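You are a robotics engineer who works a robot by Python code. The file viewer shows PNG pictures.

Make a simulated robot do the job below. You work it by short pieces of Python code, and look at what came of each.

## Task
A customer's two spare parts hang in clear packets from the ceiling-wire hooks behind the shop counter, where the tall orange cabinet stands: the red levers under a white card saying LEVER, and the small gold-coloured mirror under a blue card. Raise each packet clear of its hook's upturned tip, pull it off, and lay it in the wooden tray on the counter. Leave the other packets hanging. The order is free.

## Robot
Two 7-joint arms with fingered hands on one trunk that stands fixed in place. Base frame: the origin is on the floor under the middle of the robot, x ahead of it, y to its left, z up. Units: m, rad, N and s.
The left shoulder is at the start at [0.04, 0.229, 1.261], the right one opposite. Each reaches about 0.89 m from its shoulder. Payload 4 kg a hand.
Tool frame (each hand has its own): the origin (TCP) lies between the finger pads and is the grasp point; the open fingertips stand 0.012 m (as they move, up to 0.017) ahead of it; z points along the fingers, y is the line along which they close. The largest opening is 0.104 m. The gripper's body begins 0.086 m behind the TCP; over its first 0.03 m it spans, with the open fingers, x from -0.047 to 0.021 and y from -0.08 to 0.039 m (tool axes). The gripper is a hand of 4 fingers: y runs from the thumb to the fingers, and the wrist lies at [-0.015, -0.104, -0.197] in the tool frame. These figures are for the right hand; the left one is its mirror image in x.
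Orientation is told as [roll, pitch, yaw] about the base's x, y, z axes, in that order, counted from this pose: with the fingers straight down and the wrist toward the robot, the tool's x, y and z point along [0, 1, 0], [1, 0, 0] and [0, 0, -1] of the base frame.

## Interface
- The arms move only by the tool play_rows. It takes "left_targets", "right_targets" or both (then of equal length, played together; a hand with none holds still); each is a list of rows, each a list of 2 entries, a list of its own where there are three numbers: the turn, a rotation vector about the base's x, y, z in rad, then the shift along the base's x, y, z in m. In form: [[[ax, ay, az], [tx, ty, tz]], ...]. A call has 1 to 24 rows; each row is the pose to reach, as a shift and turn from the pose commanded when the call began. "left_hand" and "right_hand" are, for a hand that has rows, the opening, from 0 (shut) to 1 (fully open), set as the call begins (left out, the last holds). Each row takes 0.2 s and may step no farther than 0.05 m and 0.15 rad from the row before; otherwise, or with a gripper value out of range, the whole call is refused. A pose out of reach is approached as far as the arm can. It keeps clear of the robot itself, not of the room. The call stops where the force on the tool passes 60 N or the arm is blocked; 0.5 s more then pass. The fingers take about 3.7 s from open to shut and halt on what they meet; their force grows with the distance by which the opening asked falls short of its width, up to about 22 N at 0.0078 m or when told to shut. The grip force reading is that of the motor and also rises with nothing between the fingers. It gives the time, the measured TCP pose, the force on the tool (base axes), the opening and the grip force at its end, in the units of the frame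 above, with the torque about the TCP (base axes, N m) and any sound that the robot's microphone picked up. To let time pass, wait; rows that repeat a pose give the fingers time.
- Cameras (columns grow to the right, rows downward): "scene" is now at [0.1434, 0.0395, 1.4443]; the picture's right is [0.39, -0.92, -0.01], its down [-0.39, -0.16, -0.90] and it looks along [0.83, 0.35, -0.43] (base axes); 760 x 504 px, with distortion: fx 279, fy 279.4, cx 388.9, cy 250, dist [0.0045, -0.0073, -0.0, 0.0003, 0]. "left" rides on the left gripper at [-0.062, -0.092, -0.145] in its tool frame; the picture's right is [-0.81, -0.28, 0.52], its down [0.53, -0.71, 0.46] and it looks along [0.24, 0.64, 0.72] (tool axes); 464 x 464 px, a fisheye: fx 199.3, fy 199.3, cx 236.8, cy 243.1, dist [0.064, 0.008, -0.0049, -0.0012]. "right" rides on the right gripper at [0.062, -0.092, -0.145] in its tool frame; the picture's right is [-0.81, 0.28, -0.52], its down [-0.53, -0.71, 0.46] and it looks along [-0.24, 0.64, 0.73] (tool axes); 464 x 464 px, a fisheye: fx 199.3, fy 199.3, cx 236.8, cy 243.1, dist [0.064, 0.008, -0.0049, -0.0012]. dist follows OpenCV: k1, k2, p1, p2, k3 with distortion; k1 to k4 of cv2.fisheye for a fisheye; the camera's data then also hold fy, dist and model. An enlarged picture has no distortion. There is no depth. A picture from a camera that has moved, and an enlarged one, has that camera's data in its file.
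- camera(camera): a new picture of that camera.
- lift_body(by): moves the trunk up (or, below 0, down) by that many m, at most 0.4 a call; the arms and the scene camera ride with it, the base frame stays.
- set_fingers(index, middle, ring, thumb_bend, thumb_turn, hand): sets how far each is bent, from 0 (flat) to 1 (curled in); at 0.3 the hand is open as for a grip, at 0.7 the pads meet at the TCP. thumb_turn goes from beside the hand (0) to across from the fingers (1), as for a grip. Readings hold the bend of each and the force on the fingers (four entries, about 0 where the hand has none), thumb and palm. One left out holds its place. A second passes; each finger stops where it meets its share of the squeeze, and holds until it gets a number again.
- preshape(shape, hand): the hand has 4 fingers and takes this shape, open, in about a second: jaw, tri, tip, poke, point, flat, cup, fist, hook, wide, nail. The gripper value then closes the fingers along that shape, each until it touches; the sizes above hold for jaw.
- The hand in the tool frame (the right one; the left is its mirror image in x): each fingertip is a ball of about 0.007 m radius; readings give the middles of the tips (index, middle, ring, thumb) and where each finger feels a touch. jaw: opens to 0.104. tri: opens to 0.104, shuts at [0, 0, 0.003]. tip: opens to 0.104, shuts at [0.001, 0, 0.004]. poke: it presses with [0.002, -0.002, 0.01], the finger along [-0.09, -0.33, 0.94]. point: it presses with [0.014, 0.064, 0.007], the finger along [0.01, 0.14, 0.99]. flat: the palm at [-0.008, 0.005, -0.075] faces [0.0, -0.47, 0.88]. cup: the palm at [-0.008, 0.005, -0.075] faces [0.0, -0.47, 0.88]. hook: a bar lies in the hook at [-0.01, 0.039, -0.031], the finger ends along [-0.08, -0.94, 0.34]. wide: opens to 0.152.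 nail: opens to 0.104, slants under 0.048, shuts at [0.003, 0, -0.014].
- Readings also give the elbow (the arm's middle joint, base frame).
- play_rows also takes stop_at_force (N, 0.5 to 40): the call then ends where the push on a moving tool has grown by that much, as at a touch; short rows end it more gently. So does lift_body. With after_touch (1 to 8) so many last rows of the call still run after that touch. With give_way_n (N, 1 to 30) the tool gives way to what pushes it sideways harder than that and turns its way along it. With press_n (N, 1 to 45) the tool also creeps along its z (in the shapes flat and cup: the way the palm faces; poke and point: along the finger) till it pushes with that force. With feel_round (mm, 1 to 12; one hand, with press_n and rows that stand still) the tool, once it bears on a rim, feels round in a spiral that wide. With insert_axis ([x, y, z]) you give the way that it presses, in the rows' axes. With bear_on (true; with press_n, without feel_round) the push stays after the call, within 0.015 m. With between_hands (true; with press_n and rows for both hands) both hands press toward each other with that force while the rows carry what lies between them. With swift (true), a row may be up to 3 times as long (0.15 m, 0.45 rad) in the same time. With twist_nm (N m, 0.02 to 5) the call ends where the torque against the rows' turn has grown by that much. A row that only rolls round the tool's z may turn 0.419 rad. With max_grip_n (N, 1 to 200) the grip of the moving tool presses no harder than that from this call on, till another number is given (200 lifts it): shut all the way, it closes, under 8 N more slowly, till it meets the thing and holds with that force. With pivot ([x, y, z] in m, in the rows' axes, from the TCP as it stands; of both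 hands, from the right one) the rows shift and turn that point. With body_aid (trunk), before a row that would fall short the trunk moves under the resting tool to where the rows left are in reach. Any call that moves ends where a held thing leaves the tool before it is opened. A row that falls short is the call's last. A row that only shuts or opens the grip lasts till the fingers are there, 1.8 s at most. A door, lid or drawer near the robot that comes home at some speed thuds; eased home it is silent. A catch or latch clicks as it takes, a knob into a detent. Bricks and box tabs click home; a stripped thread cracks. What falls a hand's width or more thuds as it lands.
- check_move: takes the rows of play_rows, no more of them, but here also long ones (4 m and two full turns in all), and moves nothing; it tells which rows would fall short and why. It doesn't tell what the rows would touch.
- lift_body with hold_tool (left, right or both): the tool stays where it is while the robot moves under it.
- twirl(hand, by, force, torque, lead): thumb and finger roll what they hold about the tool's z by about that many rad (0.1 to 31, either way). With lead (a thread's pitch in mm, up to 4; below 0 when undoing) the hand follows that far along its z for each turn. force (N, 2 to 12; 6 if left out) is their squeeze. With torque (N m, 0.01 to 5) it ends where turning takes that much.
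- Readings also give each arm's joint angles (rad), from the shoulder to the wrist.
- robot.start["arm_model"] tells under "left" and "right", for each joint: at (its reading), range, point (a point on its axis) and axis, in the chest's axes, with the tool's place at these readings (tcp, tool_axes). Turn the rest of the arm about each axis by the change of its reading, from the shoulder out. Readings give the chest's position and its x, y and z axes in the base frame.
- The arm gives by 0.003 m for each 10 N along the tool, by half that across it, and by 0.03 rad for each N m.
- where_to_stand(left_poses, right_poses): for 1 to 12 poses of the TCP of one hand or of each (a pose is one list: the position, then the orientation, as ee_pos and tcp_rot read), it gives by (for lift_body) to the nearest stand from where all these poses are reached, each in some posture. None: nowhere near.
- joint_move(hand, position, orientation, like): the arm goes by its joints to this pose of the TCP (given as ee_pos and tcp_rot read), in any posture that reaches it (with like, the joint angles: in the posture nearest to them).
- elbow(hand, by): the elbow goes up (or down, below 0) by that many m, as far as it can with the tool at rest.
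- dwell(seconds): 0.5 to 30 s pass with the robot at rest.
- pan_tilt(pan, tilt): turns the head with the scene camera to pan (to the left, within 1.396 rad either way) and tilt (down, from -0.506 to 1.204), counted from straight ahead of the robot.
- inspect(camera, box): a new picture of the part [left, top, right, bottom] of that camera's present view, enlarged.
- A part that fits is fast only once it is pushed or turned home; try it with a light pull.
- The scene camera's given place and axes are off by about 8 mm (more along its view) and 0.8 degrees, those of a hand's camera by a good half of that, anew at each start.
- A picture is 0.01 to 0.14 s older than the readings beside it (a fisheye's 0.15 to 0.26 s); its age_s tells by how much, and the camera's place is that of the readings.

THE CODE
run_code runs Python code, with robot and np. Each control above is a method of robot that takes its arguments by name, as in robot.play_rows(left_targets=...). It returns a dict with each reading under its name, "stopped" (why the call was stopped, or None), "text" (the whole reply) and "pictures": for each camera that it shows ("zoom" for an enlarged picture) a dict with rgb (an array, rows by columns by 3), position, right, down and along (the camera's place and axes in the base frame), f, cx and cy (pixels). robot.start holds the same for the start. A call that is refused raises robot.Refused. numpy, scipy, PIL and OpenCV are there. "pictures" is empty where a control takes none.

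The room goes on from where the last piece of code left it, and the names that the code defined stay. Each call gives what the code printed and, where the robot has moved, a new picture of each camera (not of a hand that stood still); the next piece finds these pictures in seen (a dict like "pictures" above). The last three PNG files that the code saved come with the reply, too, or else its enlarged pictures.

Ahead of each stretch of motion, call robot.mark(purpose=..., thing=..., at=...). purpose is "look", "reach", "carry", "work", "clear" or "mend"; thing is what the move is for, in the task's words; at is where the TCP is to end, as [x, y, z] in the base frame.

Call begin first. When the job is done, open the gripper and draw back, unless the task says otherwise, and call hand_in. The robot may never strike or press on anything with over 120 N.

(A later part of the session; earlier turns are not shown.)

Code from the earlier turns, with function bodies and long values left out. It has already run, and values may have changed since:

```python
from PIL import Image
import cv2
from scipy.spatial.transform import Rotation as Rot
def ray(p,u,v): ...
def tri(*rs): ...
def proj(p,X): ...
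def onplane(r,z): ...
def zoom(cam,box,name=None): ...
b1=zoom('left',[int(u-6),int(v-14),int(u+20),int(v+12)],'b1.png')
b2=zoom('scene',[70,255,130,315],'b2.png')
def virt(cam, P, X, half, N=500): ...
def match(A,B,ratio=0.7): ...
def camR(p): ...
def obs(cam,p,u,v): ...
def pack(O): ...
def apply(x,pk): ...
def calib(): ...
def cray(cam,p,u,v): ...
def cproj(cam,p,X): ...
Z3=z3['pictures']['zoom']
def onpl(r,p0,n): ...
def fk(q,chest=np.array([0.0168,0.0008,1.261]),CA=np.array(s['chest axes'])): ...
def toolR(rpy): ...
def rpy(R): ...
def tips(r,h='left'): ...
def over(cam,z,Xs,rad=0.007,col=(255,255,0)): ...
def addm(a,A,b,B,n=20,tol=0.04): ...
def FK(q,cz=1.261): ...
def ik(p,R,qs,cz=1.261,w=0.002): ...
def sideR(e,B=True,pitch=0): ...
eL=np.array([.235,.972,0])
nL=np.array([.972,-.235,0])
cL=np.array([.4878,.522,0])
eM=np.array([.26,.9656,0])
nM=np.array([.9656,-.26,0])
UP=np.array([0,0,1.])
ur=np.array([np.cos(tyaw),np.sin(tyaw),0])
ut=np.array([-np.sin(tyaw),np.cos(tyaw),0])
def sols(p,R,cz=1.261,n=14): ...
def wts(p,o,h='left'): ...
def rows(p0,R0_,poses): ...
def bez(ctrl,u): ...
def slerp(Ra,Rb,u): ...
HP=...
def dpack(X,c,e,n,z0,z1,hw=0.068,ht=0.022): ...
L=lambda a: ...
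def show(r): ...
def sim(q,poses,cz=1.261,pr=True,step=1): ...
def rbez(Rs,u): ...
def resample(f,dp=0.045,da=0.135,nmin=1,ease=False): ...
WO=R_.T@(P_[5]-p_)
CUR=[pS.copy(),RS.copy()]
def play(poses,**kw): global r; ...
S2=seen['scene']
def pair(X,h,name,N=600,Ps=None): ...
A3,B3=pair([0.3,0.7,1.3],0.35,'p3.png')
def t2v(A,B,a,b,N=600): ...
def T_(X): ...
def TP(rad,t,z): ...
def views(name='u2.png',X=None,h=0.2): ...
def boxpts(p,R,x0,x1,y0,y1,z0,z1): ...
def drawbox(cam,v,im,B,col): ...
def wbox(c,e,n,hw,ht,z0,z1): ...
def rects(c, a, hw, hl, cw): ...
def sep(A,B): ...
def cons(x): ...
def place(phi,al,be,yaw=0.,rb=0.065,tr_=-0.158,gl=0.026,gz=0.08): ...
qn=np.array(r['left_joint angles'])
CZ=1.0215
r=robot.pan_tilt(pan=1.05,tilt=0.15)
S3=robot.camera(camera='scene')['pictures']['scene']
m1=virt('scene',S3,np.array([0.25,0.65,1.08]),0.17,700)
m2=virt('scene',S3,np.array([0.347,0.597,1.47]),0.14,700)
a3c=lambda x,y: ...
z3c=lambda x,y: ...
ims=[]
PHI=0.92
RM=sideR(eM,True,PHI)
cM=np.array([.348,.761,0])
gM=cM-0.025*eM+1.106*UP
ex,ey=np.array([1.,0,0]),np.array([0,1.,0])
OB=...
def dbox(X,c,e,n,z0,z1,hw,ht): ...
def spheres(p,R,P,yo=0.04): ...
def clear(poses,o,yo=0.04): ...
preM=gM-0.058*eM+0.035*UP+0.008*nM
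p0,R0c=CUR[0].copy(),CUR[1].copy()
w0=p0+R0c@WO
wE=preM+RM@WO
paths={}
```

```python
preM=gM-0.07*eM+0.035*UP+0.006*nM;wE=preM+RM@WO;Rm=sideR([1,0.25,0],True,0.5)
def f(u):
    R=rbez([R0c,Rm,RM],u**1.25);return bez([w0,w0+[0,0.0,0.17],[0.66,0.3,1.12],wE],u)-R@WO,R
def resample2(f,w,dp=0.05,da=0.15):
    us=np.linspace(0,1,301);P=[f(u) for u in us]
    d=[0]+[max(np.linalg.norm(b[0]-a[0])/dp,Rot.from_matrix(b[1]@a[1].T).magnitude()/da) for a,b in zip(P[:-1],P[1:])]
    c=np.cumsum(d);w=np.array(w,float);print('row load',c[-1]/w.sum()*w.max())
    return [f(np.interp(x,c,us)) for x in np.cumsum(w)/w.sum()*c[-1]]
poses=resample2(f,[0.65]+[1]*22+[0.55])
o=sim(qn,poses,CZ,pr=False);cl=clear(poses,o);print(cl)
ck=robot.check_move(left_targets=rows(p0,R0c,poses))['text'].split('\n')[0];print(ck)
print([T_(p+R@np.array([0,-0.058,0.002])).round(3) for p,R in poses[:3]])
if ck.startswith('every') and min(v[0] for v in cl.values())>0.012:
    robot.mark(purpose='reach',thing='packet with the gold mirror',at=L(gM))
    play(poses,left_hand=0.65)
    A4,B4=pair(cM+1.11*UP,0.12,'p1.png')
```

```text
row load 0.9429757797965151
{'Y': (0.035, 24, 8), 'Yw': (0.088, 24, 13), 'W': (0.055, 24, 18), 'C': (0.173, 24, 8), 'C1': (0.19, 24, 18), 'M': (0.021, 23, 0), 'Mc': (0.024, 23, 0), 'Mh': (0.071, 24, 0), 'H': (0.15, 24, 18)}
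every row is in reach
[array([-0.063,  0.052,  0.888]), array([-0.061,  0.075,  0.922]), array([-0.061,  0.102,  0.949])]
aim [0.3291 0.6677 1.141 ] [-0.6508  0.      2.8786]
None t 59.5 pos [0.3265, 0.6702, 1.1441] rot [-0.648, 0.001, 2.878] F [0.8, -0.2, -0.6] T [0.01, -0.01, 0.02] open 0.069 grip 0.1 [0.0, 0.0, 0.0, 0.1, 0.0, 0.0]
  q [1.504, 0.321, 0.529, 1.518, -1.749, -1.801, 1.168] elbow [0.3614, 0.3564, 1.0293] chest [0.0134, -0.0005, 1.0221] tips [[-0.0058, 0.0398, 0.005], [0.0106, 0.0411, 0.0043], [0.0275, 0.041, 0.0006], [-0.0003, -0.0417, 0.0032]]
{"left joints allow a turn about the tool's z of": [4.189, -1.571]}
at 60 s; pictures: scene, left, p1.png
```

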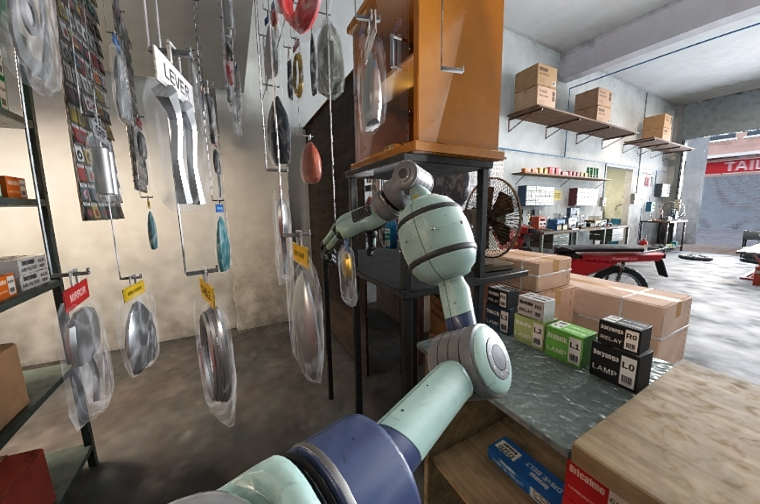

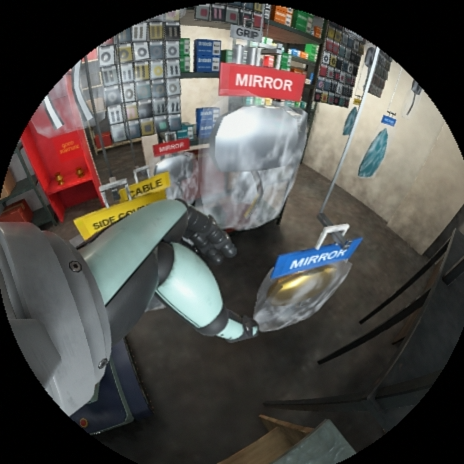

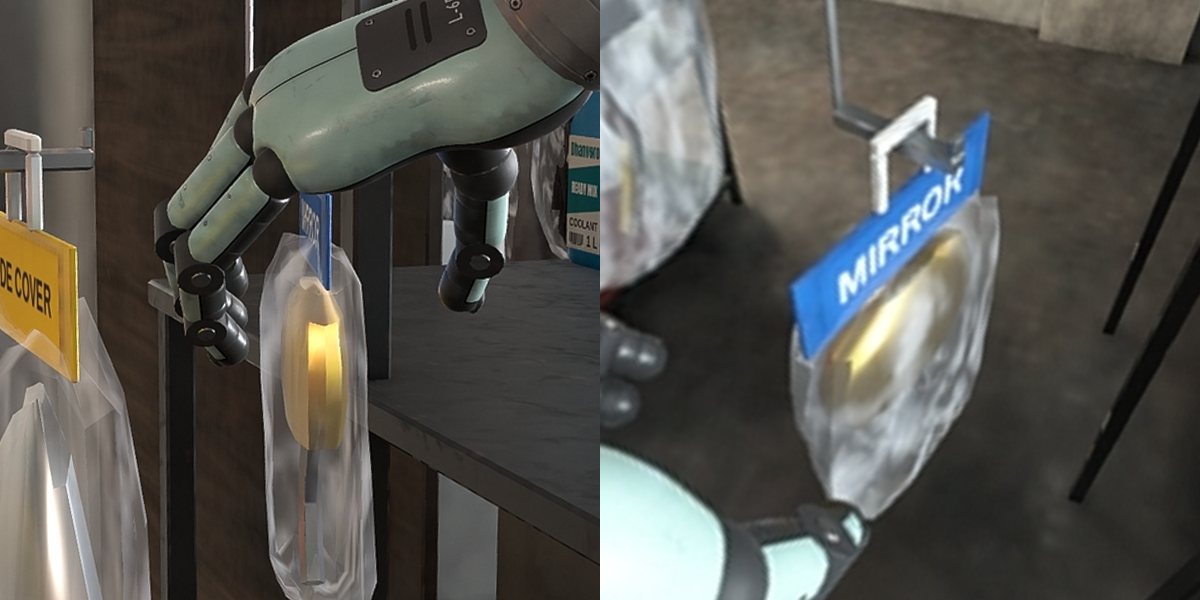

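```python
def M_(X): X=np.array(X);return np.array([(X-cM)@eM,(X-cM)@nM,X[2]])
for nm,rs in dict(nearB=[cray('scene',A4,329,290),cray('left',B4,208,358),cray('left',b1,418,220)],nearT=[cray('scene',m1,483,169),cray('left',B4,190,287),cray('left',b1,331,281)],farT=[cray('scene',m1,466,152),cray('left',B4,388,113),cray('left',b1,133,210)],tip=[cray('scene',m1,508,112),cray('left',B4,357,146),cray('left',b1,169,200)],corner=[cray('scene',m1,432,126),cray('left',B4,238,117),cray('left',b1,153,403)]).items():
    X,e=tri(*rs);X2,e2=tri(*rs[:2]);print(nm,M_(X),e,M_(X2),e2)
print('red mirror',tri(cray('left',seen['left'],221,90),cray('left',B3,228,312)),tri(cray('left',seen['left'],306,72),cray('left',B3,273,277)))
print(M_(r['left_ee_pos']),M_(CUR[0]))
im=B4['rgb'].copy();drawbox('left',B4,im,wbox(cM,eM,nM,0.055,0.0175,1.017,1.137),(0,255,0))
im2=m1['rgb'].copy();drawbox('scene',m1,im2,wbox(cM,eM,nM,0.055,0.0175,1.017,1.137),(0,255,0))
Image.fromarray(np.hstack([im,im2[:600]])).save('w1.png')
```

```text
nearB [-0.0513  0.0006  1.1353] [0.0011, 0.0011, 0.0014] [-0.0505  0.0012  1.1355] [0.0007, 0.0007]
nearT [-0.0523  0.0002  1.1712] [0.0007, 0.0008, 0.0011] [-0.0517  0.0006  1.1714] [0.0004, 0.0004]
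farT [0.057  0.     1.1708] [0.0007, 0.0011, 0.0014] [0.0584 0.0005 1.1706] [0.0004, 0.0004]
tip [0.0005 0.0194 1.198 ] [0.0003, 0.0015, 0.0014] [0.0012 0.02   1.1977] [0.0008, 0.0008]
corner [ 0.0005 -0.0245  1.1902] [0.0006, 0.001, 0.0015] [ 0.0009 -0.0238  1.1901] [0.0001, 0.0001]
red mirror (array([0.1837, 0.7283, 1.2775]), [0.0049, 0.0049]) (array([0.2055, 0.8287, 1.3105]), [0.0076, 0.0076])
[-0.0933  0.0028  1.1441] [-0.095  0.006  1.141]
at 60 s; pictures: w1.png
```

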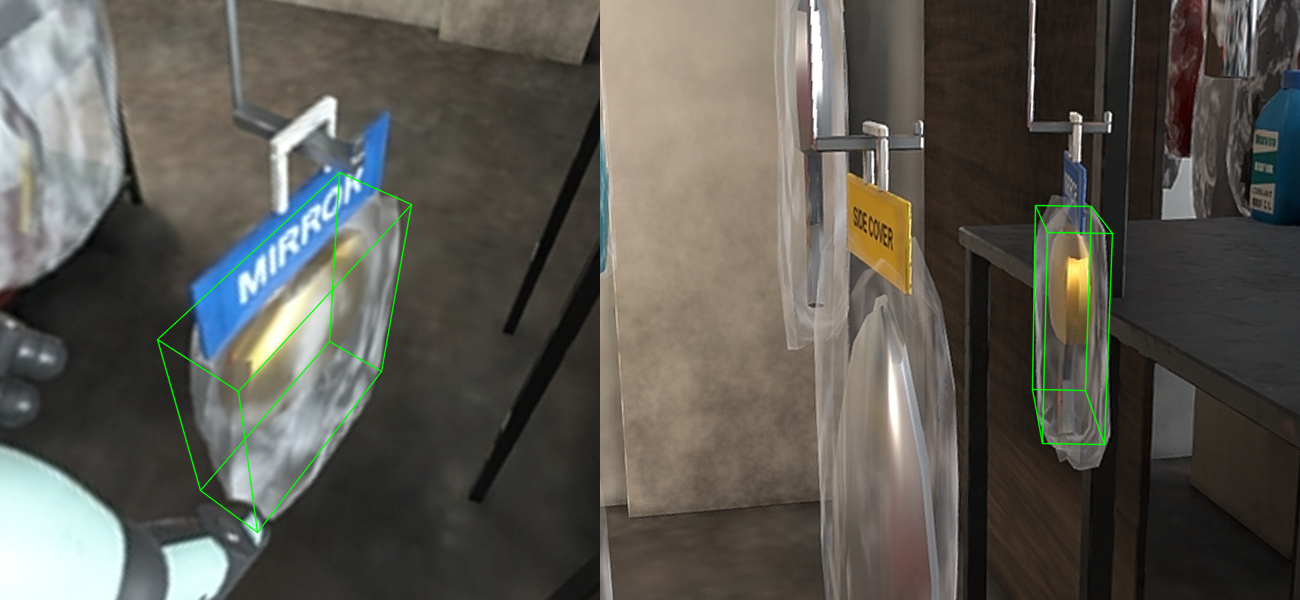

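```python
gM=cM-0.0235*eM+0.0015*nM+1.102*UP
robot.mark(purpose='reach',thing='packet with the gold mirror',at=L(gM))
p0=CUR[0].copy()
play([(p0+(gM-p0)*u,RM) for u in(0.25,0.6,0.88,1)])
if r['stopped'] is None and max(r['left_finger forces'])<0.6:
    play([(gM,RM)]*3,left_hand=0.0,max_grip_n=15)
print(M_(r['left_ee_pos']))
A4,B4=pair(cM+1.13*UP,0.1,'p1.png')
```

```text
aim [0.3433 0.7379 1.102 ] [-0.6508  0.      2.8786]
None t 60.7 pos [0.3405, 0.7369, 1.1013] rot [-0.648, 0.002, 2.876] F [0.3, 0.6, -0.6] T [0.02, 0.01, 0.0] open 0.069 grip 0.0 [0.1, 0.1, 0.0, 0.0, 0.1, 0.1]
  q [1.496, 0.375, 0.674, 1.365, -1.695, -1.672, 1.321] elbow [0.3542, 0.3746, 1.0249] chest [0.0135, -0.0004, 1.0217] tips [[-0.0058, 0.0398, 0.005], [0.0106, 0.0411, 0.0043], [0.0275, 0.041, 0.0006], [-0.0003, -0.0417, 0.0032]]
{"left joints allow a turn about the tool's z of": [4.363, -1.571]}
aim [0.3433 0.7379 1.102 ] [-0.6508  0.      2.8786]
None t 63.5 pos [0.3406, 0.7366, 1.1016] rot [-0.648, 0.0, 2.875] F [0.6, -0.5, -1.1] T [0.02, 0.05, 0.01] open 0.0286 grip 14.9 [9.2, 3.7, 1.9, 0.0, 15.2, 0.1]
  q [1.496, 0.375, 0.672, 1.367, -1.695, -1.672, 1.319] elbow [0.3538, 0.3736, 1.0209] chest [0.0135, -0.0005, 1.0217] tips [[-0.0061, 0.0191, 0.0044], [0.0109, 0.0189, 0.0041], [0.0282, 0.019, -0.0002], [-0.0001, -0.0267, 0.0032]]
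{'left_mean force': [0.11, -0.25, 0.03], 'left_touch': [[-0.0065, 0.0137, 0.0042], [0.0112, 0.0141, 0.0035], [0.029, 0.015, -0.0001], [-0.0001, -0.022, 0.0023]], 'right_mean force': [0.13, -0.13, -0.03], "left joints allow a turn about the tool's z of": [4.363, -1.571]}
[-0.0255 -0.0008  1.1016]
at 63 s; pictures: scene, left, p1.png
```

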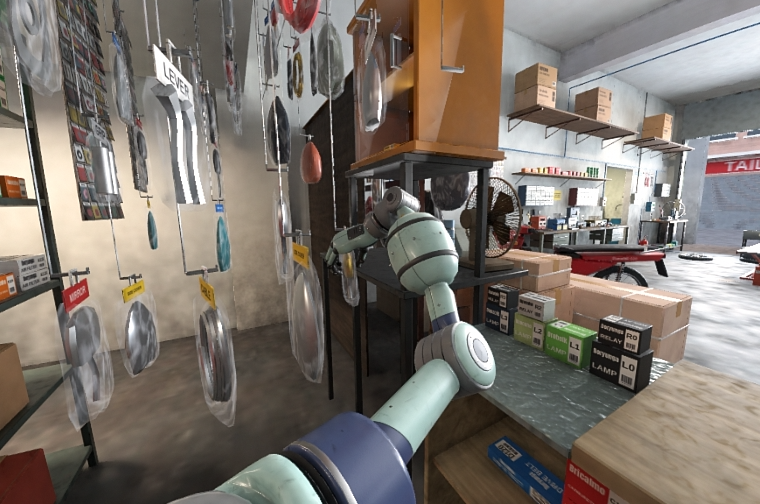

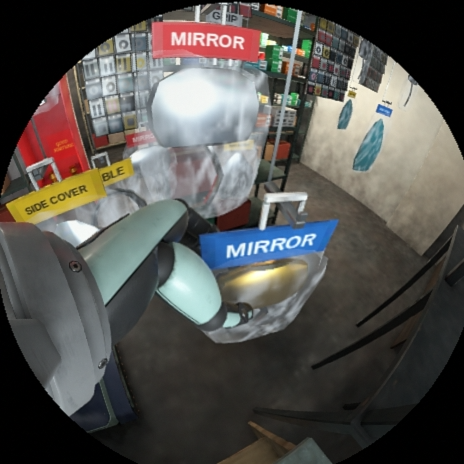

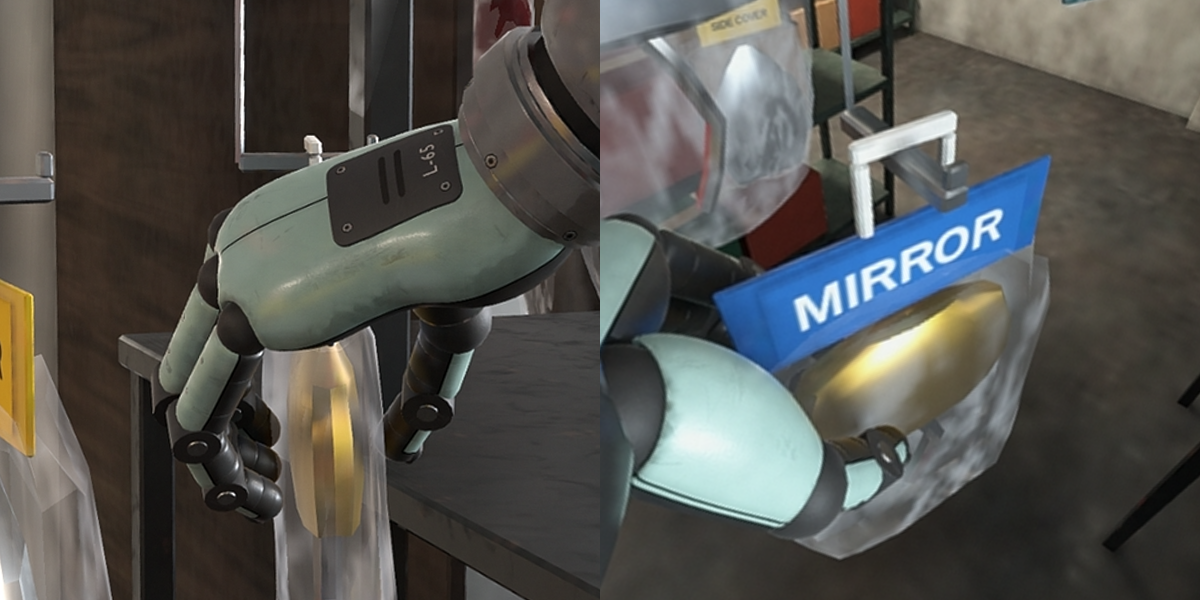

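```python
pG=np.array(r['left_ee_pos']);RG_=toolR(r['left_tcp_rot'])
robot.mark(purpose='work',thing='packet with the gold mirror',at=L(gM+0.01*UP+0.04*nM))
play([(gM+0.005*UP,RM),(gM+0.0095*UP,RM)])
print(M_(r['left_ee_pos']))
A4,B4=pair(cM+1.19*UP,0.05,'p1.png')
```

```text
aim [0.3433 0.7379 1.1115] [-0.6508  0.      2.8786]
None t 64.2 pos [0.3397, 0.7383, 1.1135] rot [-0.647, 0.0, 2.876] F [0.2, 1.1, -1.1] T [-0.01, 0.0, -0.01] open 0.0282 grip 14.5 [8.9, 3.9, 2.3, 0.0, 15.0, 0.0]
  q [1.525, 0.386, 0.658, 1.34, -1.702, -1.679, 1.316] elbow [0.3519, 0.3774, 1.0306] chest [0.0135, -0.0004, 1.0217] tips [[-0.0061, 0.0191, 0.0044], [0.0109, 0.0189, 0.0041], [0.0282, 0.019, -0.0002], [-0.0001, -0.0267, 0.0032]]
{'left_touch': [[-0.0056, 0.0147, 0.004], [0.0118, 0.0136, 0.0026], [0.0272, 0.014, -0.0002], [0.0002, -0.0221, 0.003]], "left joints allow a turn about the tool's z of": [4.363, -1.396]}
[-0.0241 -0.0021  1.1135]
at 64 s; pictures: scene, left, p1.png
```

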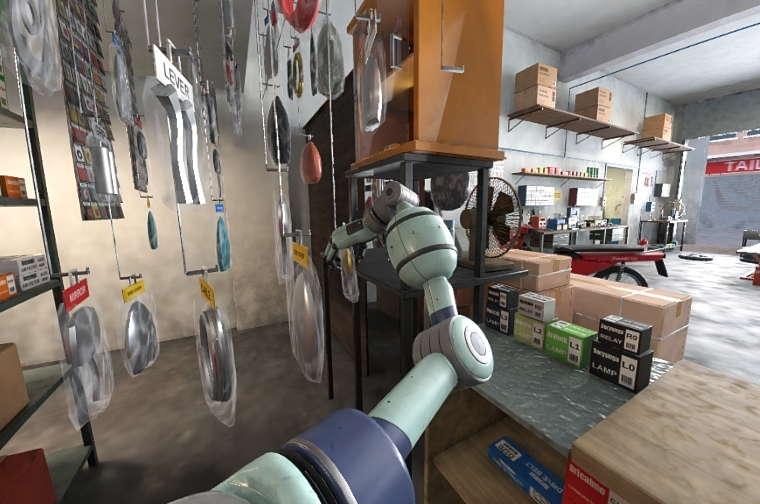

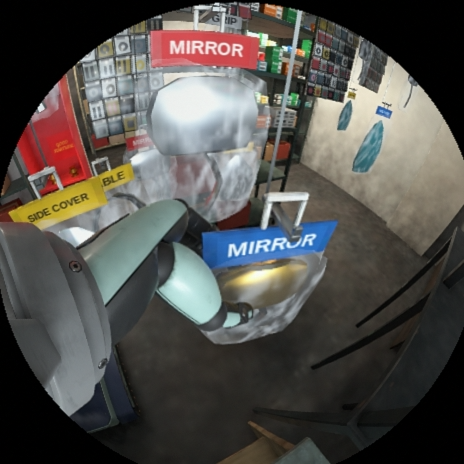

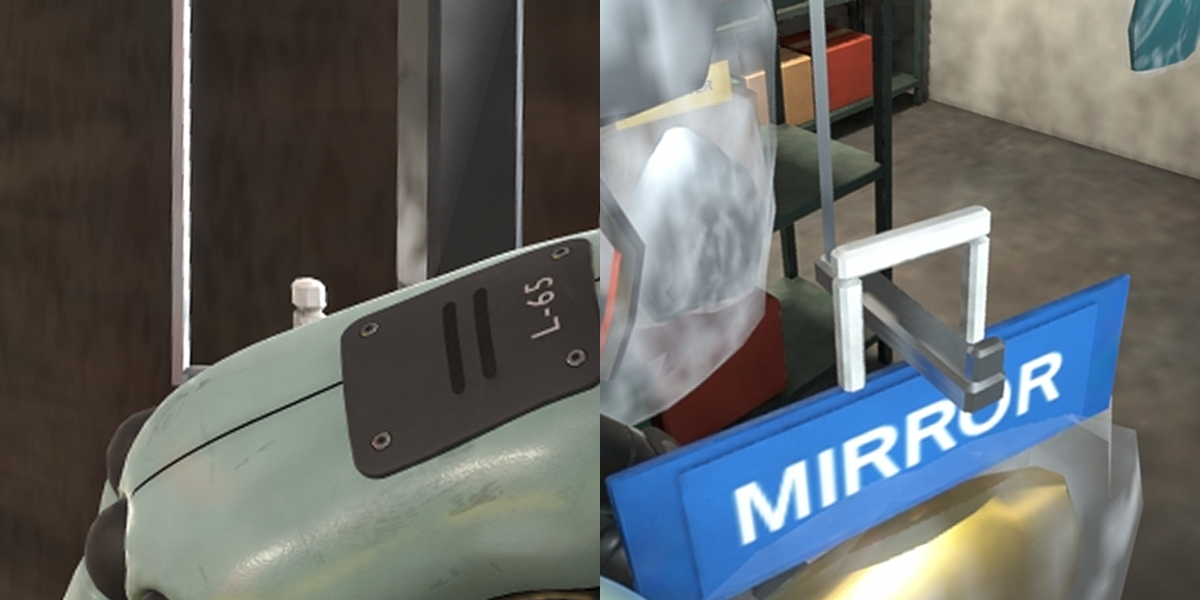

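```python
hM=np.array([0.957,-0.29,0])
play([(gM+0.0102*UP+d*hM,RM) for d in(0.012,0.027,0.042)],stop_at_force=4)
print(M_(r['left_ee_pos']))
A4,B4=pair(cM+1.18*UP+0.03*hM,0.07,'p1.png')
# packet in the tool frame (as gripped)
def mk(a,b,h): # a: up from the bottom, b: from the far edge, h: from the thumb face
    return RG_.T@(cM+(1.005+a)*UP+(0.058-b)*eM+(0.0212-h)*nM-pG)
PK=dict(BR=mk(0,0,0),BL=mk(0,.11,0),TR=mk(.13,0,0),TL=mk(.13,.11,0),BRt=mk(0,0,.035),TRt=mk(.13,0,.035),cardR=mk(.166,0,.0175),loop=mk(.192,.055,.0175))
print({k:v.round(3) for k,v in PK.items()})
def place(al,be,yaw,rb,tb,zb=0.842):
    d=Rot.from_rotvec(yaw*UP).apply(ur);e=np.cross(d,UP)
    z=e*np.cos(PHI)+d*np.sin(PHI);R=np.stack([np.cross(UP,z),UP,z],1)
    sl=Rot.from_rotvec(-be*UP).apply(ur);R=Rot.from_rotvec(al*np.cross(UP,sl)).as_matrix()@R
    return TP(rb,tb,zb)-R@PK['BR'],R
for al,be,yaw,rb,tb in((0.62,0.45,0,0.05,-0.15),(0.62,0.45,0,0.06,-0.15),(0.62,0.45,0.08,0.06,-0.145),(0.62,0.45,0.08,0.07,-0.145),(0.58,0.45,0,0.06,-0.15),(0.66,0.35,0,0.05,-0.15)):
    p,R=place(al,be,yaw,rb,tb);q,e=ik(p,R,qn,CZ)
    print(al,be,yaw,rb,tb,'tcp',T_(p).round(3),'wr',T_(p+R@WO).round(3),'cam',T_(p+R@HP[5]).round(3),'th',T_(p+R@[0,-.058,0]).round(3),q.round(2),round(e,3))
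    print('   ',{k:list(map(float,T_(p+R@v).round(3))) for k,v in PK.items()})
```

```text
aim [0.3835 0.7257 1.1122] [-0.6508  0.      2.8786]
None t 66.3 pos [0.3798, 0.7255, 1.1156] rot [-0.65, 0.001, 2.88] F [0.3, 0.4, -0.8] T [-0.05, 0.04, 0.0] open 0.0282 grip 15.4 [9.0, 3.9, 2.3, 0.0, 15.1, 0.0]
  q [1.548, 0.358, 0.627, 1.227, -1.716, -1.726, 1.426] elbow [0.3549, 0.3634, 1.0374] chest [0.0136, -0.0004, 1.0217] tips [[-0.0061, 0.0191, 0.0044], [0.0109, 0.0189, 0.0041], [0.0284, 0.0204, -0.0001], [-0.0001, -0.0267, 0.0032]]
{'left_touch': [[-0.0067, 0.0147, 0.0041], [0.0106, 0.0133, 0.003], [0.0281, 0.0146, -0.0002], [-0.001, -0.0217, 0.0021]], "left joints allow a turn about the tool's z of": [4.538, -1.222]}
[-0.026   0.0399  1.1156]
{'BR': array([-0.008, -0.022,  0.127]), 'BL': array([ 0.079, -0.022,  0.061]), 'TR': array([-0.087, -0.022,  0.024]), 'TL': array([ 0.001, -0.022, -0.043]), 'BRt': array([-0.008,  0.013,  0.127]), 'TRt': array([-0.087,  0.013,  0.024]), 'cardR': array([-0.108, -0.004, -0.005]), 'loop': array([-0.08 , -0.004, -0.059])}
0.62 0.45 0 0.05 -0.15 tcp [-0.014 -0.082  0.931] wr [-0.199  0.071  0.944] cam [-0.19  -0.032  0.946] th [-0.045 -0.067  0.884] [ 1.35 -0.04 -1.35  0.78 -0.14  0.19  1.51] 0.0
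    {'BR': [0.05, -0.15, 0.842], 'BL': [0.058, -0.044, 0.869], 'TR': [-0.06, -0.159, 0.91], 'TL': [-0.052, -0.053, 0.937], 'BRt': [0.068, -0.159, 0.871], 'TRt': [-0.042, -0.168, 0.939], 'cardR': [-0.082, -0.166, 0.943], 'loop': [-0.1, -0.115, 0.971]}
0.62 0.45 0 0.06 -0.15 tcp [-0.004 -0.082  0.931] wr [-0.189  0.071  0.944] cam [-0.18  -0.032  0.946] th [-0.035 -0.067  0.884] [ 1.36 -0.09 -1.34  0.67 -0.13  0.25  1.49] 0.0
    {'BR': [0.06, -0.15, 0.842], 'BL': [0.068, -0.044, 0.869], 'TR': [-0.05, -0.159, 0.91], 'TL': [-0.042, -0.053, 0.937], 'BRt': [0.078, -0.159, 0.871], 'TRt': [-0.032, -0.168, 0.939], 'cardR': [-0.072, -0.166, 0.943], 'loop': [-0.09, -0.115, 0.971]}
0.62 0.45 0.08 0.06 -0.145 tcp [-0.01  -0.085  0.933] wr [-0.205  0.055  0.948] cam [-0.189 -0.048  0.946] th [-0.041 -0.07   0.885] [ 1.34 -0.04 -1.34  0.84 -0.18  0.07  1.5 ] 0.0
    {'BR': [0.06, -0.145, 0.842], 'BL': [0.061, -0.04, 0.874], 'TR': [-0.051, -0.164, 0.907], 'TL': [-0.05, -0.059, 0.939], 'BRt': [0.078, -0.154, 0.871], 'TRt': [-0.032, -0.173, 0.936], 'cardR': [-0.072, -0.174, 0.94], 'loop': [-0.094, -0.125, 0.969]}
0.62 0.45 0.08 0.07 -0.145 tcp [-0.    -0.085  0.933] wr [-0.195  0.055  0.948] cam [-0.179 -0.048  0.946] th [-0.031 -0.07   0.885] [ 1.35 -0.09 -1.33  0.74 -0.17  0.13  1.48] 0.0
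    {'BR': [0.07, -0.145, 0.842], 'BL': [0.071, -0.04, 0.874], 'TR': [-0.041, -0.164, 0.907], 'TL': [-0.04, -0.059, 0.939], 'BRt': [0.088, -0.154, 0.871], 'TRt': [-0.022, -0.173, 0.936], 'cardR': [-0.062, -0.174, 0.94], 'loop': [-0.084, -0.125, 0.969]}
0.58 0.45 0 0.06 -0.15 tcp [-0.008 -0.08   0.928] wr [-0.193  0.073  0.931] cam [-0.183 -0.031  0.935] th [-0.036 -0.066  0.879] [ 1.31 -0.08 -1.26  0.69 -0.13  0.26  1.41] 0.0
    {'BR': [0.06, -0.15, 0.842], 'BL': [0.067, -0.043, 0.868], 'TR': [-0.053, -0.158, 0.906], 'TL': [-0.046, -0.051, 0.932], 'BRt': [0.077, -0.158, 0.871], 'TRt': [-0.035, -0.166, 0.936], 'cardR': [-0.075, -0.164, 0.939], 'loop': [-0.094, -0.113, 0.964]}
0.66 0.35 0 0.05 -0.15 tcp [-0.01  -0.079  0.932] wr [-0.197  0.07   0.95 ] cam [-0.185 -0.033  0.956] th [-0.044 -0.067  0.886] [ 1.38 -0.04 -1.41  0.77 -0.1   0.17  1.6 ] 0.0
    {'BR': [0.05, -0.15, 0.842], 'BL': [0.057, -0.043, 0.865], 'TR': [-0.056, -0.158, 0.917], 'TL': [-0.048, -0.051, 0.94], 'BRt': [0.07, -0.157, 0.87], 'TRt': [-0.036, -0.166, 0.945], 'cardR': [-0.075, -0.164, 0.952], 'loop': [-0.093, -0.112, 0.978]}
at 66 s; pictures: scene, left, p1.png
```

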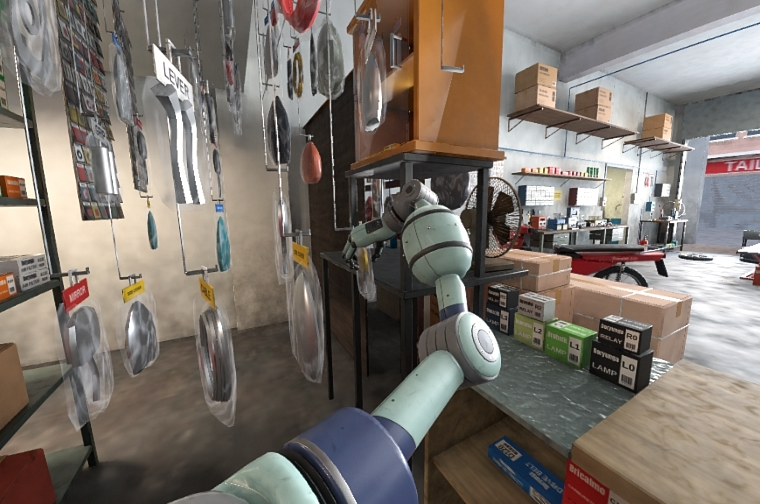

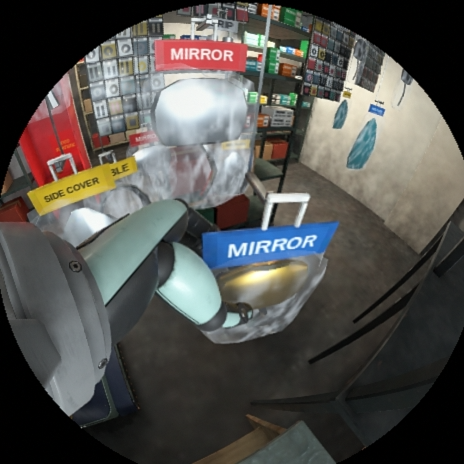

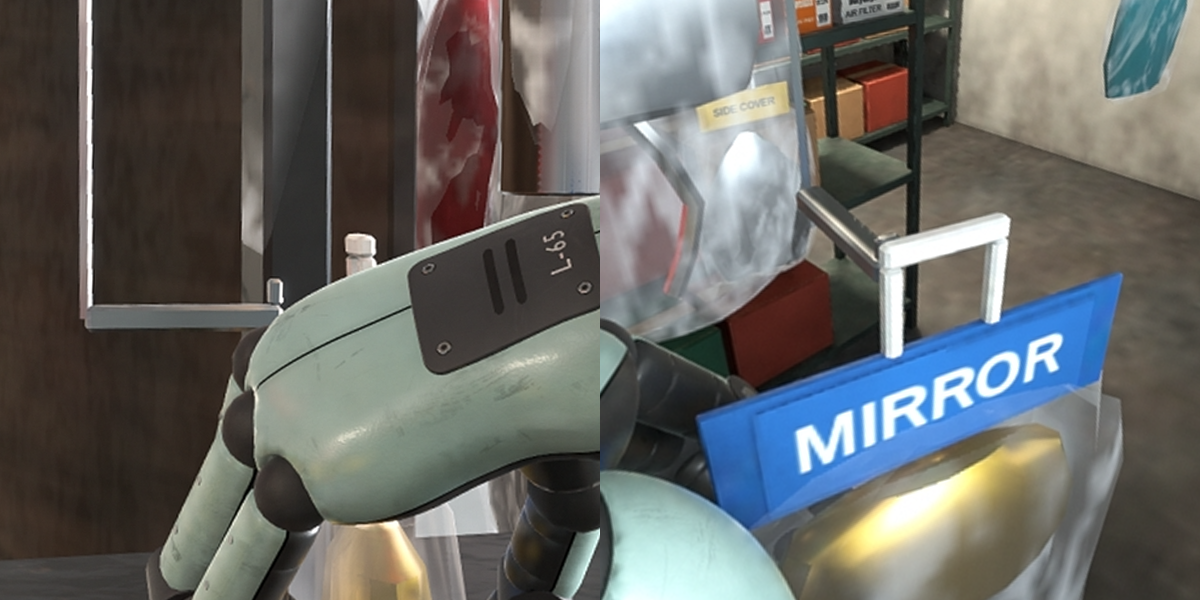

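```python
pP,RP2=place(0.62,0.4,0.03,0.066,-0.152)
hov=pP+0.06*UP-0.012*ur
OB.pop('M',None);OB.pop('Mc',None)
OB['boxes']=(np.array([0.97,0.55,0]),ey,ex,.78,.97,.25,.09);OB['rh']=(np.array([0.45,-0.025,0]),ey,ex,1.21,1.5,.04,.08)
p0,R0c=CUR[0].copy(),CUR[1].copy();w0=p0+R0c@WO;wE=hov+RP2@WO;qn2=np.array(r['left_joint angles'])
Rm=sideR([1,0.1,0],True,0.35);Rm=slerp(Rm,toolR([0,-1.1,0.1]),0.25)
def f(u):
    R=rbez([R0c,Rm,RP2],u);return bez([w0,[0.6,0.38,1.2],[0.6,0.12,1.1],wE],u)-R@WO,R
poses=resample(f,da=0.145,dp=0.048,ease=True);print(len(poses))
allp=poses+[(pP+0.003*ur,RP2)]
o=sim(qn2,allp,CZ,step=3);print(clear(allp,o,0.022))
print('packet-boxes',min(dbox(p+np.array(list(PK.values()))@R.T,*OB['boxes']).min() for p,R in poses),'lowest',min((p+np.array(list(PK.values()))@R.T)[:,2].min() for p,R in poses))
print(robot.check_move(left_targets=rows(p0,R0c,poses[::-2][::-1]+allp[-1:]))['text'].split('\n')[0])
```

```text
28
1 [ 1.55  0.31  0.61  1.12 -1.69 -1.72  1.53] elb [0.36 0.35 1.04] wr [0.48 0.55 1.26] tcp [0.4  0.72 1.11] 0.0
4 [ 1.46  0.14  0.58  1.21 -1.49 -1.48  1.49] elb [0.38 0.3  1.01] wr [0.52 0.47 1.23] tcp [0.53 0.68 1.12] 0.0
7 [ 1.37 -0.    0.53  1.27 -1.3  -1.25  1.41] elb [0.38 0.24 0.98] wr [0.55 0.39 1.2 ] tcp [0.64 0.6  1.13] 0.0
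10 [ 1.29 -0.12  0.45  1.31 -1.11 -1.04  1.3 ] elb [0.38 0.2  0.95] wr [0.57 0.32 1.17] tcp [0.73 0.49 1.14] 0.0
13 [ 1.21 -0.2   0.35  1.31 -0.89 -0.86  1.15] elb [0.37 0.17 0.93] wr [0.59 0.25 1.14] tcp [0.8  0.37 1.14] 0.0
16 [ 1.14 -0.24  0.2   1.29 -0.63 -0.71  0.98] elb [0.36 0.15 0.91] wr [0.6  0.18 1.11] tcp [0.83 0.23 1.14] 0.0
19 [ 1.09 -0.21 -0.02  1.22 -0.3  -0.58  0.79] elb [0.35 0.16 0.89] wr [0.6  0.12 1.09] tcp [0.84 0.09 1.12] 0.0
22 [ 1.1  -0.13 -0.34  1.13  0.1  -0.45  0.61] elb [0.36 0.17 0.89] wr [0.61 0.06 1.06] tcp [ 0.82 -0.04  1.09] 0.0
25 [ 1.27 -0.01 -0.89  0.98  0.72 -0.23  0.42] elb [0.37 0.2  0.94] wr [0.61 0.01 1.02] tcp [ 0.77 -0.17  1.03] 0.0
28 [ 1.59 -0.02 -1.68  0.85  0.98  0.14  0.8 ] elb [0.38 0.19 1.02] wr [ 0.61 -0.03  1.  ] tcp [ 0.73 -0.23  0.99] 0.0
29 [ 1.51 -0.12 -1.79  0.64  0.94  0.29  0.88] elb [0.38 0.16 0.99] wr [ 0.63 -0.03  0.94] tcp [ 0.75 -0.24  0.93] 0.0
{'Y': (0.113, 1, 13), 'Yw': (0.173, 1, 13), 'W': (0.112, 1, 18), 'C': (0.251, 1, 13), 'C1': (0.26, 1, 18), 'Mh': (0.022, 1, 4), 'H': (0.178, 1, 18), 'boxes': (0.159, 16, 2), 'rh': (0.118, 21, 18)}
packet-boxes 0.08026644662568687 lowest 0.902
left hand would fall short: row 13 (row 13: joint 2 at its end (1 is at the shoulder); short by 0.08 m and 5.079 rad; another posture of the arm reaches the last pose; with body_aid the robot looks for a place from which the rows are in reach)
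at 66 s; pictures: scene
```

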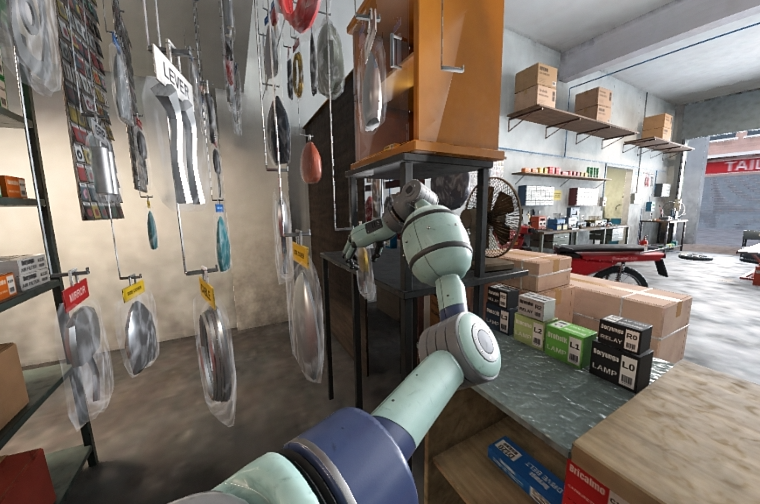

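```python
def rows(p0,R0_,poses):
    out=[];prev=np.zeros(3)
    for p,R in poses:
        v=Rot.from_matrix(R@R0_.T).as_rotvec();a=np.linalg.norm(v)
        if a>1e-6:
            w=v*(1-2*np.pi/a)
            if np.linalg.norm(w-prev)<np.linalg.norm(v-prev):v=w
        prev=v;out.append([L(v),L(p-p0)])
    return out
print(robot.check_move(left_targets=rows(p0,R0c,poses[::-2][::-1]+allp[-1:]))['text'].split('\n')[0])
for nm,Rm in dict(a=Rm,b=slerp(sideR([1,0.1,0],True,0.35),toolR([0,-1.1,0.1]),0.6),c=toolR([0,-1.1,0.5]),d=toolR([-0.3,-0.9,0.9])).items():
    def f(u):
        R=rbez([R0c,Rm,RP2],u);return bez([w0,[0.6,0.38,1.22],[0.6,0.12,1.13],wE],u)-R@WO,R
    ps=resample(f,da=0.145,dp=0.048,ease=True);paths[nm]=ps
    rw=rows(p0,R0c,ps);ap=ps+[(pP+0.003*ur,RP2)];o=sim(qn2,ap,CZ,pr=False)
    print(nm,len(ps),'max dv',np.linalg.norm(np.diff([x[0] for x in rw],axis=0),axis=1).max(),o[-1][0].round(2),'min elbow z',min(x[2][3][2] for x in o),clear(ap,o,0.022))
    print('  packet-boxes',min(dbox(p+np.array(list(PK.values()))@R.T,*OB['boxes']).min() for p,R in ps),robot.check_move(left_targets=rows(p0,R0c,ps[::-2][::-1]+ap[-1:]))['text'].split('\n')[0])
```

```text
every row is in reach
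a 28 max dv 0.14260368803140577 [ 1.17 -0.24 -0.63  0.64  1.74 -0.4  -1.08] min elbow z 0.8992973787430946 {'Y': (0.113, 1, 13), 'Yw': (0.173, 1, 13), 'W': (0.111, 1, 18), 'C': (0.251, 1, 13), 'C1': (0.259, 1, 18), 'Mh': (0.021, 1, 4), 'H': (0.176, 1, 18), 'boxes': (0.177, 16, 2), 'rh': (0.106, 20, 18)}
  packet-boxes 0.0981955927795044 every row is in reach
b 29 max dv 0.14277459359888864 [ 1.15 -0.28 -0.51  0.64  1.61 -0.44 -1.07] min elbow z 0.900829227656501 {'Y': (0.11, 1, 13), 'Yw': (0.17, 1, 13), 'W': (0.109, 1, 18), 'C': (0.248, 1, 13), 'C1': (0.257, 1, 18), 'Mh': (0.018, 1, 4), 'H': (0.176, 1, 18), 'boxes': (0.188, 16, 9), 'rh': (0.106, 22, 18)}
  packet-boxes 0.11529117098471217 every row is in reach
c 30 max dv 0.1472653987152846 [ 1.12 -0.32 -0.36  0.64  1.45 -0.5  -1.08] min elbow z 0.8997283103565343 {'Y': (0.106, 1, 13), 'Yw': (0.166, 1, 13), 'W': (0.108, 1, 18), 'C': (0.244, 1, 13), 'C1': (0.257, 1, 18), 'Mh': (0.017, 1, 4), 'H': (0.176, 1, 18), 'boxes': (0.177, 17, 9), 'rh': (0.106, 23, 18)}
  packet-boxes 0.11647425851867099 every row is in reach
d 30 max dv 0.1416898500724396 [ 1.12 -0.35 -0.27  0.64  1.37 -0.53 -1.09] min elbow z 0.8973912552616865 {'Y': (0.107, 1, 13), 'Yw': (0.167, 1, 13), 'W': (0.109, 1, 18), 'C': (0.246, 1, 13), 'C1': (0.257, 1, 18), 'Mh': (0.018, 1, 4), 'H': (0.176, 1, 18), 'boxes': (0.157, 17, 9), 'rh': (0.106, 22, 18)}
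  packet-boxes 0.08849523314220627 every row is in reach
at 66 s; pictures: scene
```

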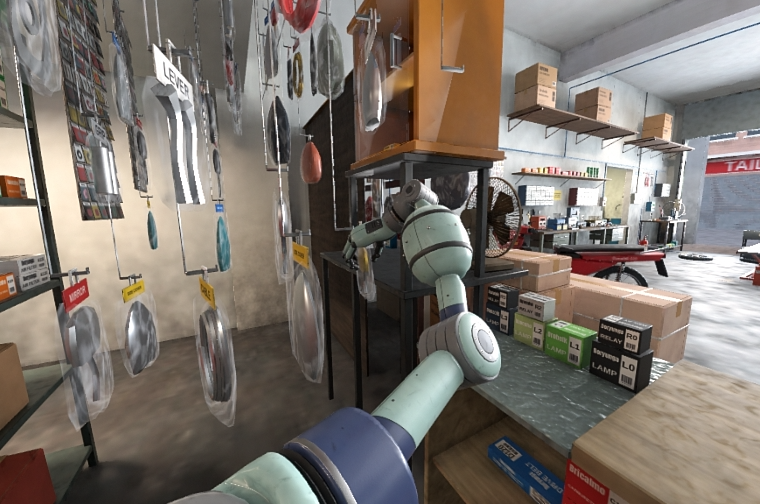

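```python
Rm=slerp(sideR([1,0.1,0],True,0.35),toolR([0,-1.1,0.1]),0.25)
def fc(u,R0c=R0c,w0=w0,wE=wE,Rm=Rm):
    R=rbez([R0c,Rm,RP2],u);return bez([w0,[0.6,0.38,1.21],[0.6,0.12,1.11],wE],u)-R@WO,R
for U in(0.92,0.9,0.88,0.86):
    poses=resample2(lambda u:fc(u*U),[0.5]+[1]*22+[0.5])
    rw=rows(p0,R0c,poses)
    dv=np.linalg.norm(np.diff([x[0] for x in rw],axis=0),axis=1).max();dp=np.linalg.norm(np.diff([x[1] for x in rw],axis=0),axis=1).max()
    if dv<0.149 and dp<0.0497:break
ck=robot.check_move(left_targets=rw)['text'].split('\n')[0];print(U,ck,poses[-1][0])
if ck.startswith('every'):
    robot.mark(purpose='carry',thing='packet with the gold mirror',at=L(pP))
    play(poses)
    Sleft=robot.camera(camera='scene')['pictures']['scene'];Image.fromarray(Sleft['rgb']).save('left_after.png')
    r=robot.pan_tilt(pan=-0.1,tilt=0.45)
    vs=views()
```

```text
row load 0.9932554854574671
0.92 every row is in reach [ 0.7778 -0.1583  1.0402]
aim [ 0.7778 -0.1583  1.0402] [-0.4982 -0.9967 -0.3019]
None t 71.6 pos [0.7737, -0.1573, 1.045] rot [-0.497, -1.001, -0.306] F [0.2, -0.9, -1.1] T [0.03, 0.02, -0.01] open 0.0282 grip 15.2 [8.9, 3.7, 2.4, 0.0, 15.7, 0.1]
  q [1.426, 0.054, -1.15, 0.995, 0.265, -0.197, 1.171] elbow [0.3841, 0.2187, 0.9842] chest [0.0146, 0.0002, 1.0212] tips [[-0.0058, 0.0181, 0.0036], [0.0109, 0.0189, 0.0041], [0.0284, 0.0204, -0.0001], [-0.0001, -0.0267, 0.0032]]
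{'left_touch': [[-0.0063, 0.0145, 0.0037], [0.0105, 0.0136, 0.0027], [0.0282, 0.0143, -0.001], [-0.0005, -0.0226, 0.0028]], "left joints allow a turn about the tool's z of": [0.698, -1.571]}
at 73 s; pictures: scene, left, left_after.png, u2.png
```

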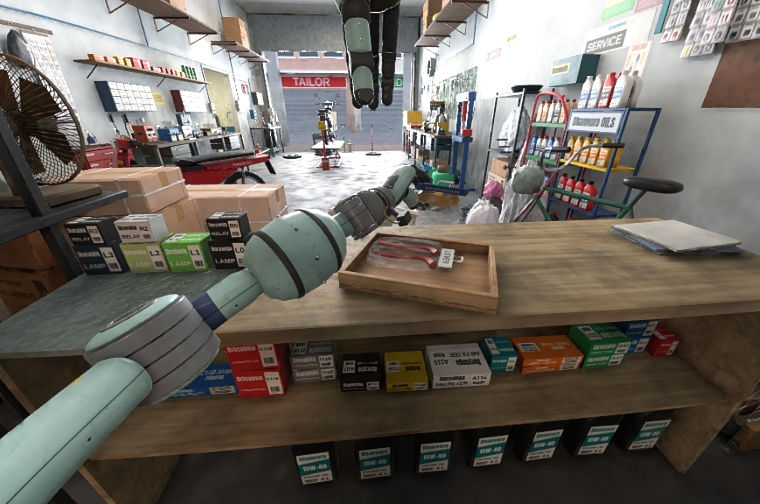

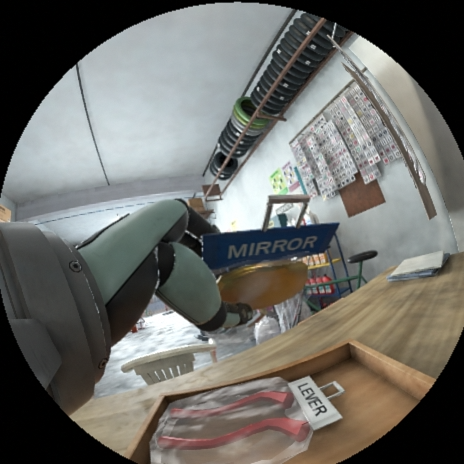

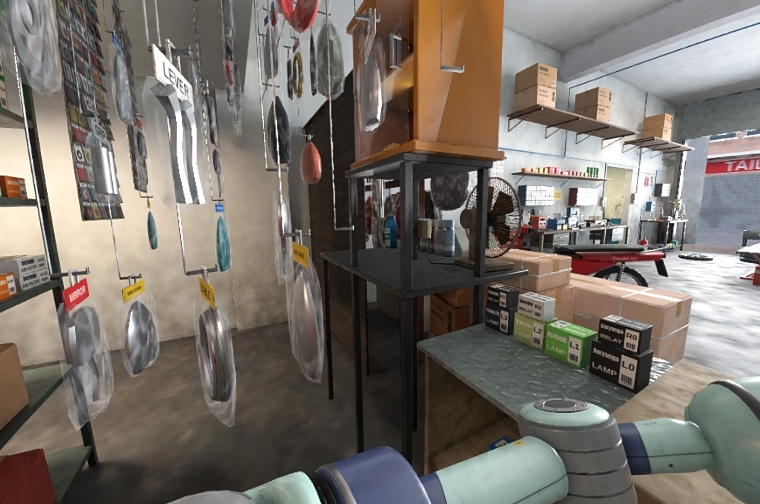

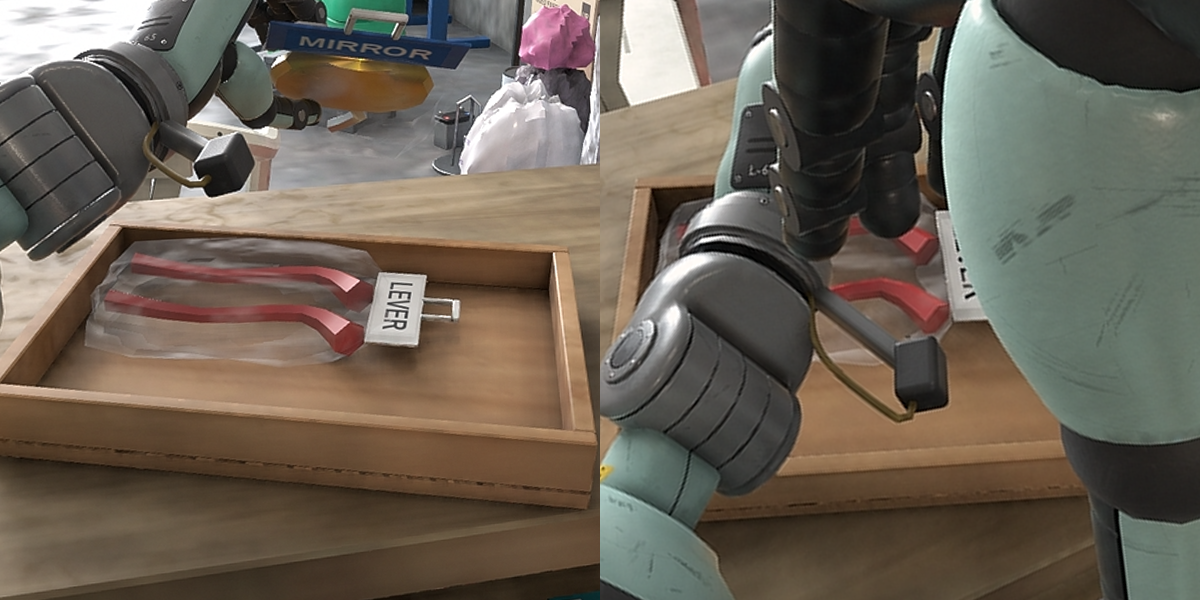

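```python
pC=pP+0.004*ur+0.001*ut
p0,R0c=CUR[0].copy(),CUR[1].copy();w0=p0+R0c@WO;wE=pC+0.018*UP+RP2@WO
def f(u):
    R=slerp(R0c,RP2,1-(1-u)**2.2);return bez([w0,wE+0.045*UP-0.005*ur,wE],u)-R@WO,R
poses=resample2(f,[0.6,1,1,1,0.8,0.5,0.25])
down=[(pC+h*UP,RP2) for h in np.arange(0.014,-0.0045,-0.002)]
ck=robot.check_move(left_targets=rows(p0,R0c,poses+down))['text'].split('\n')[0];print(ck)
for p,R in poses: print({k:list(map(float,T_(p+R@PK[k]).round(3))) for k in('BR','BL','BRt')})
if ck.startswith('every'):
    play(poses);print(T_(r['left_ee_pos']),T_(pP))
    pc=np.array(r['left_ee_pos']);Rc=toolR(r['left_tcp_rot'])
    print({k:list(map(float,T_(pc+Rc@v).round(3))) for k,v in PK.items()})
    if np.linalg.norm((pc-pP)[:2])<0.005 and np.linalg.norm(r['left_contact_force'])<3:
        play(down,stop_at_force=2.5);print(T_(r['left_ee_pos']))
        pc=np.array(r['left_ee_pos']);Rc=toolR(r['left_tcp_rot'])
        print({k:list(map(float,T_(pc+Rc@v).round(3))) for k,v in PK.items()})
    vs=views()
```

```text
row load 0.5056086939892709
every row is in reach
{'BR': [0.083, -0.078, 0.955], 'BL': [0.065, 0.03, 0.966], 'BRt': [0.102, -0.078, 0.984]}
{'BR': [0.078, -0.101, 0.939], 'BL': [0.067, 0.007, 0.955], 'BRt': [0.097, -0.104, 0.968]}
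{'BR': [0.073, -0.122, 0.92], 'BL': [0.069, -0.014, 0.94], 'BRt': [0.092, -0.127, 0.949]}
{'BR': [0.07, -0.139, 0.898], 'BL': [0.071, -0.032, 0.922], 'BRt': [0.089, -0.146, 0.927]}
{'BR': [0.069, -0.148, 0.879], 'BL': [0.072, -0.041, 0.905], 'BRt': [0.087, -0.156, 0.908]}
{'BR': [0.069, -0.151, 0.866], 'BL': [0.074, -0.044, 0.892], 'BRt': [0.088, -0.158, 0.895]}
{'BR': [0.07, -0.151, 0.86], 'BL': [0.075, -0.044, 0.886], 'BRt': [0.089, -0.159, 0.889]}
aim [ 0.7498 -0.2357  0.9489] [-0.2208 -0.9508 -0.7745]
None t 75.2 pos [0.7451, -0.2368, 0.9534] rot [-0.218, -0.962, -0.792] F [-1.6, -0.9, 3.7] T [-0.17, -0.31, -0.14] open 0.0278 grip 14.9 [10.7, 5.4, 2.9, 0.1, 15.9, 0.0]
  q [1.501, -0.112, -1.55, 0.679, 0.417, 0.195, 1.203] elbow [0.3767, 0.1621, 0.9954] chest [0.0134, 0.0005, 1.0199] tips [[-0.0058, 0.0181, 0.0036], [0.0106, 0.0198, 0.0036], [0.027, 0.0203, 0.0001], [0.0016, -0.0273, 0.003]]
{'left_touch': [[-0.0059, 0.0144, 0.0041], [0.0111, 0.0153, 0.0033], [0.0265, 0.0167, 0.0002], [0.0008, -0.0222, 0.0029]], "left joints allow a turn about the tool's z of": [0.0, -1.571]}
[-0.0002 -0.0866  0.9534] [-0.0002 -0.0849  0.9309]
{'BR': [0.066, -0.155, 0.865], 'BL': [0.072, -0.048, 0.891], 'TR': [-0.045, -0.165, 0.933], 'TL': [-0.039, -0.059, 0.959], 'BRt': [0.084, -0.163, 0.894], 'TRt': [-0.026, -0.173, 0.962], 'cardR': [-0.066, -0.172, 0.966], 'loop': [-0.085, -0.121, 0.993]}
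at 75 s; pictures: scene, left, u2.png
```

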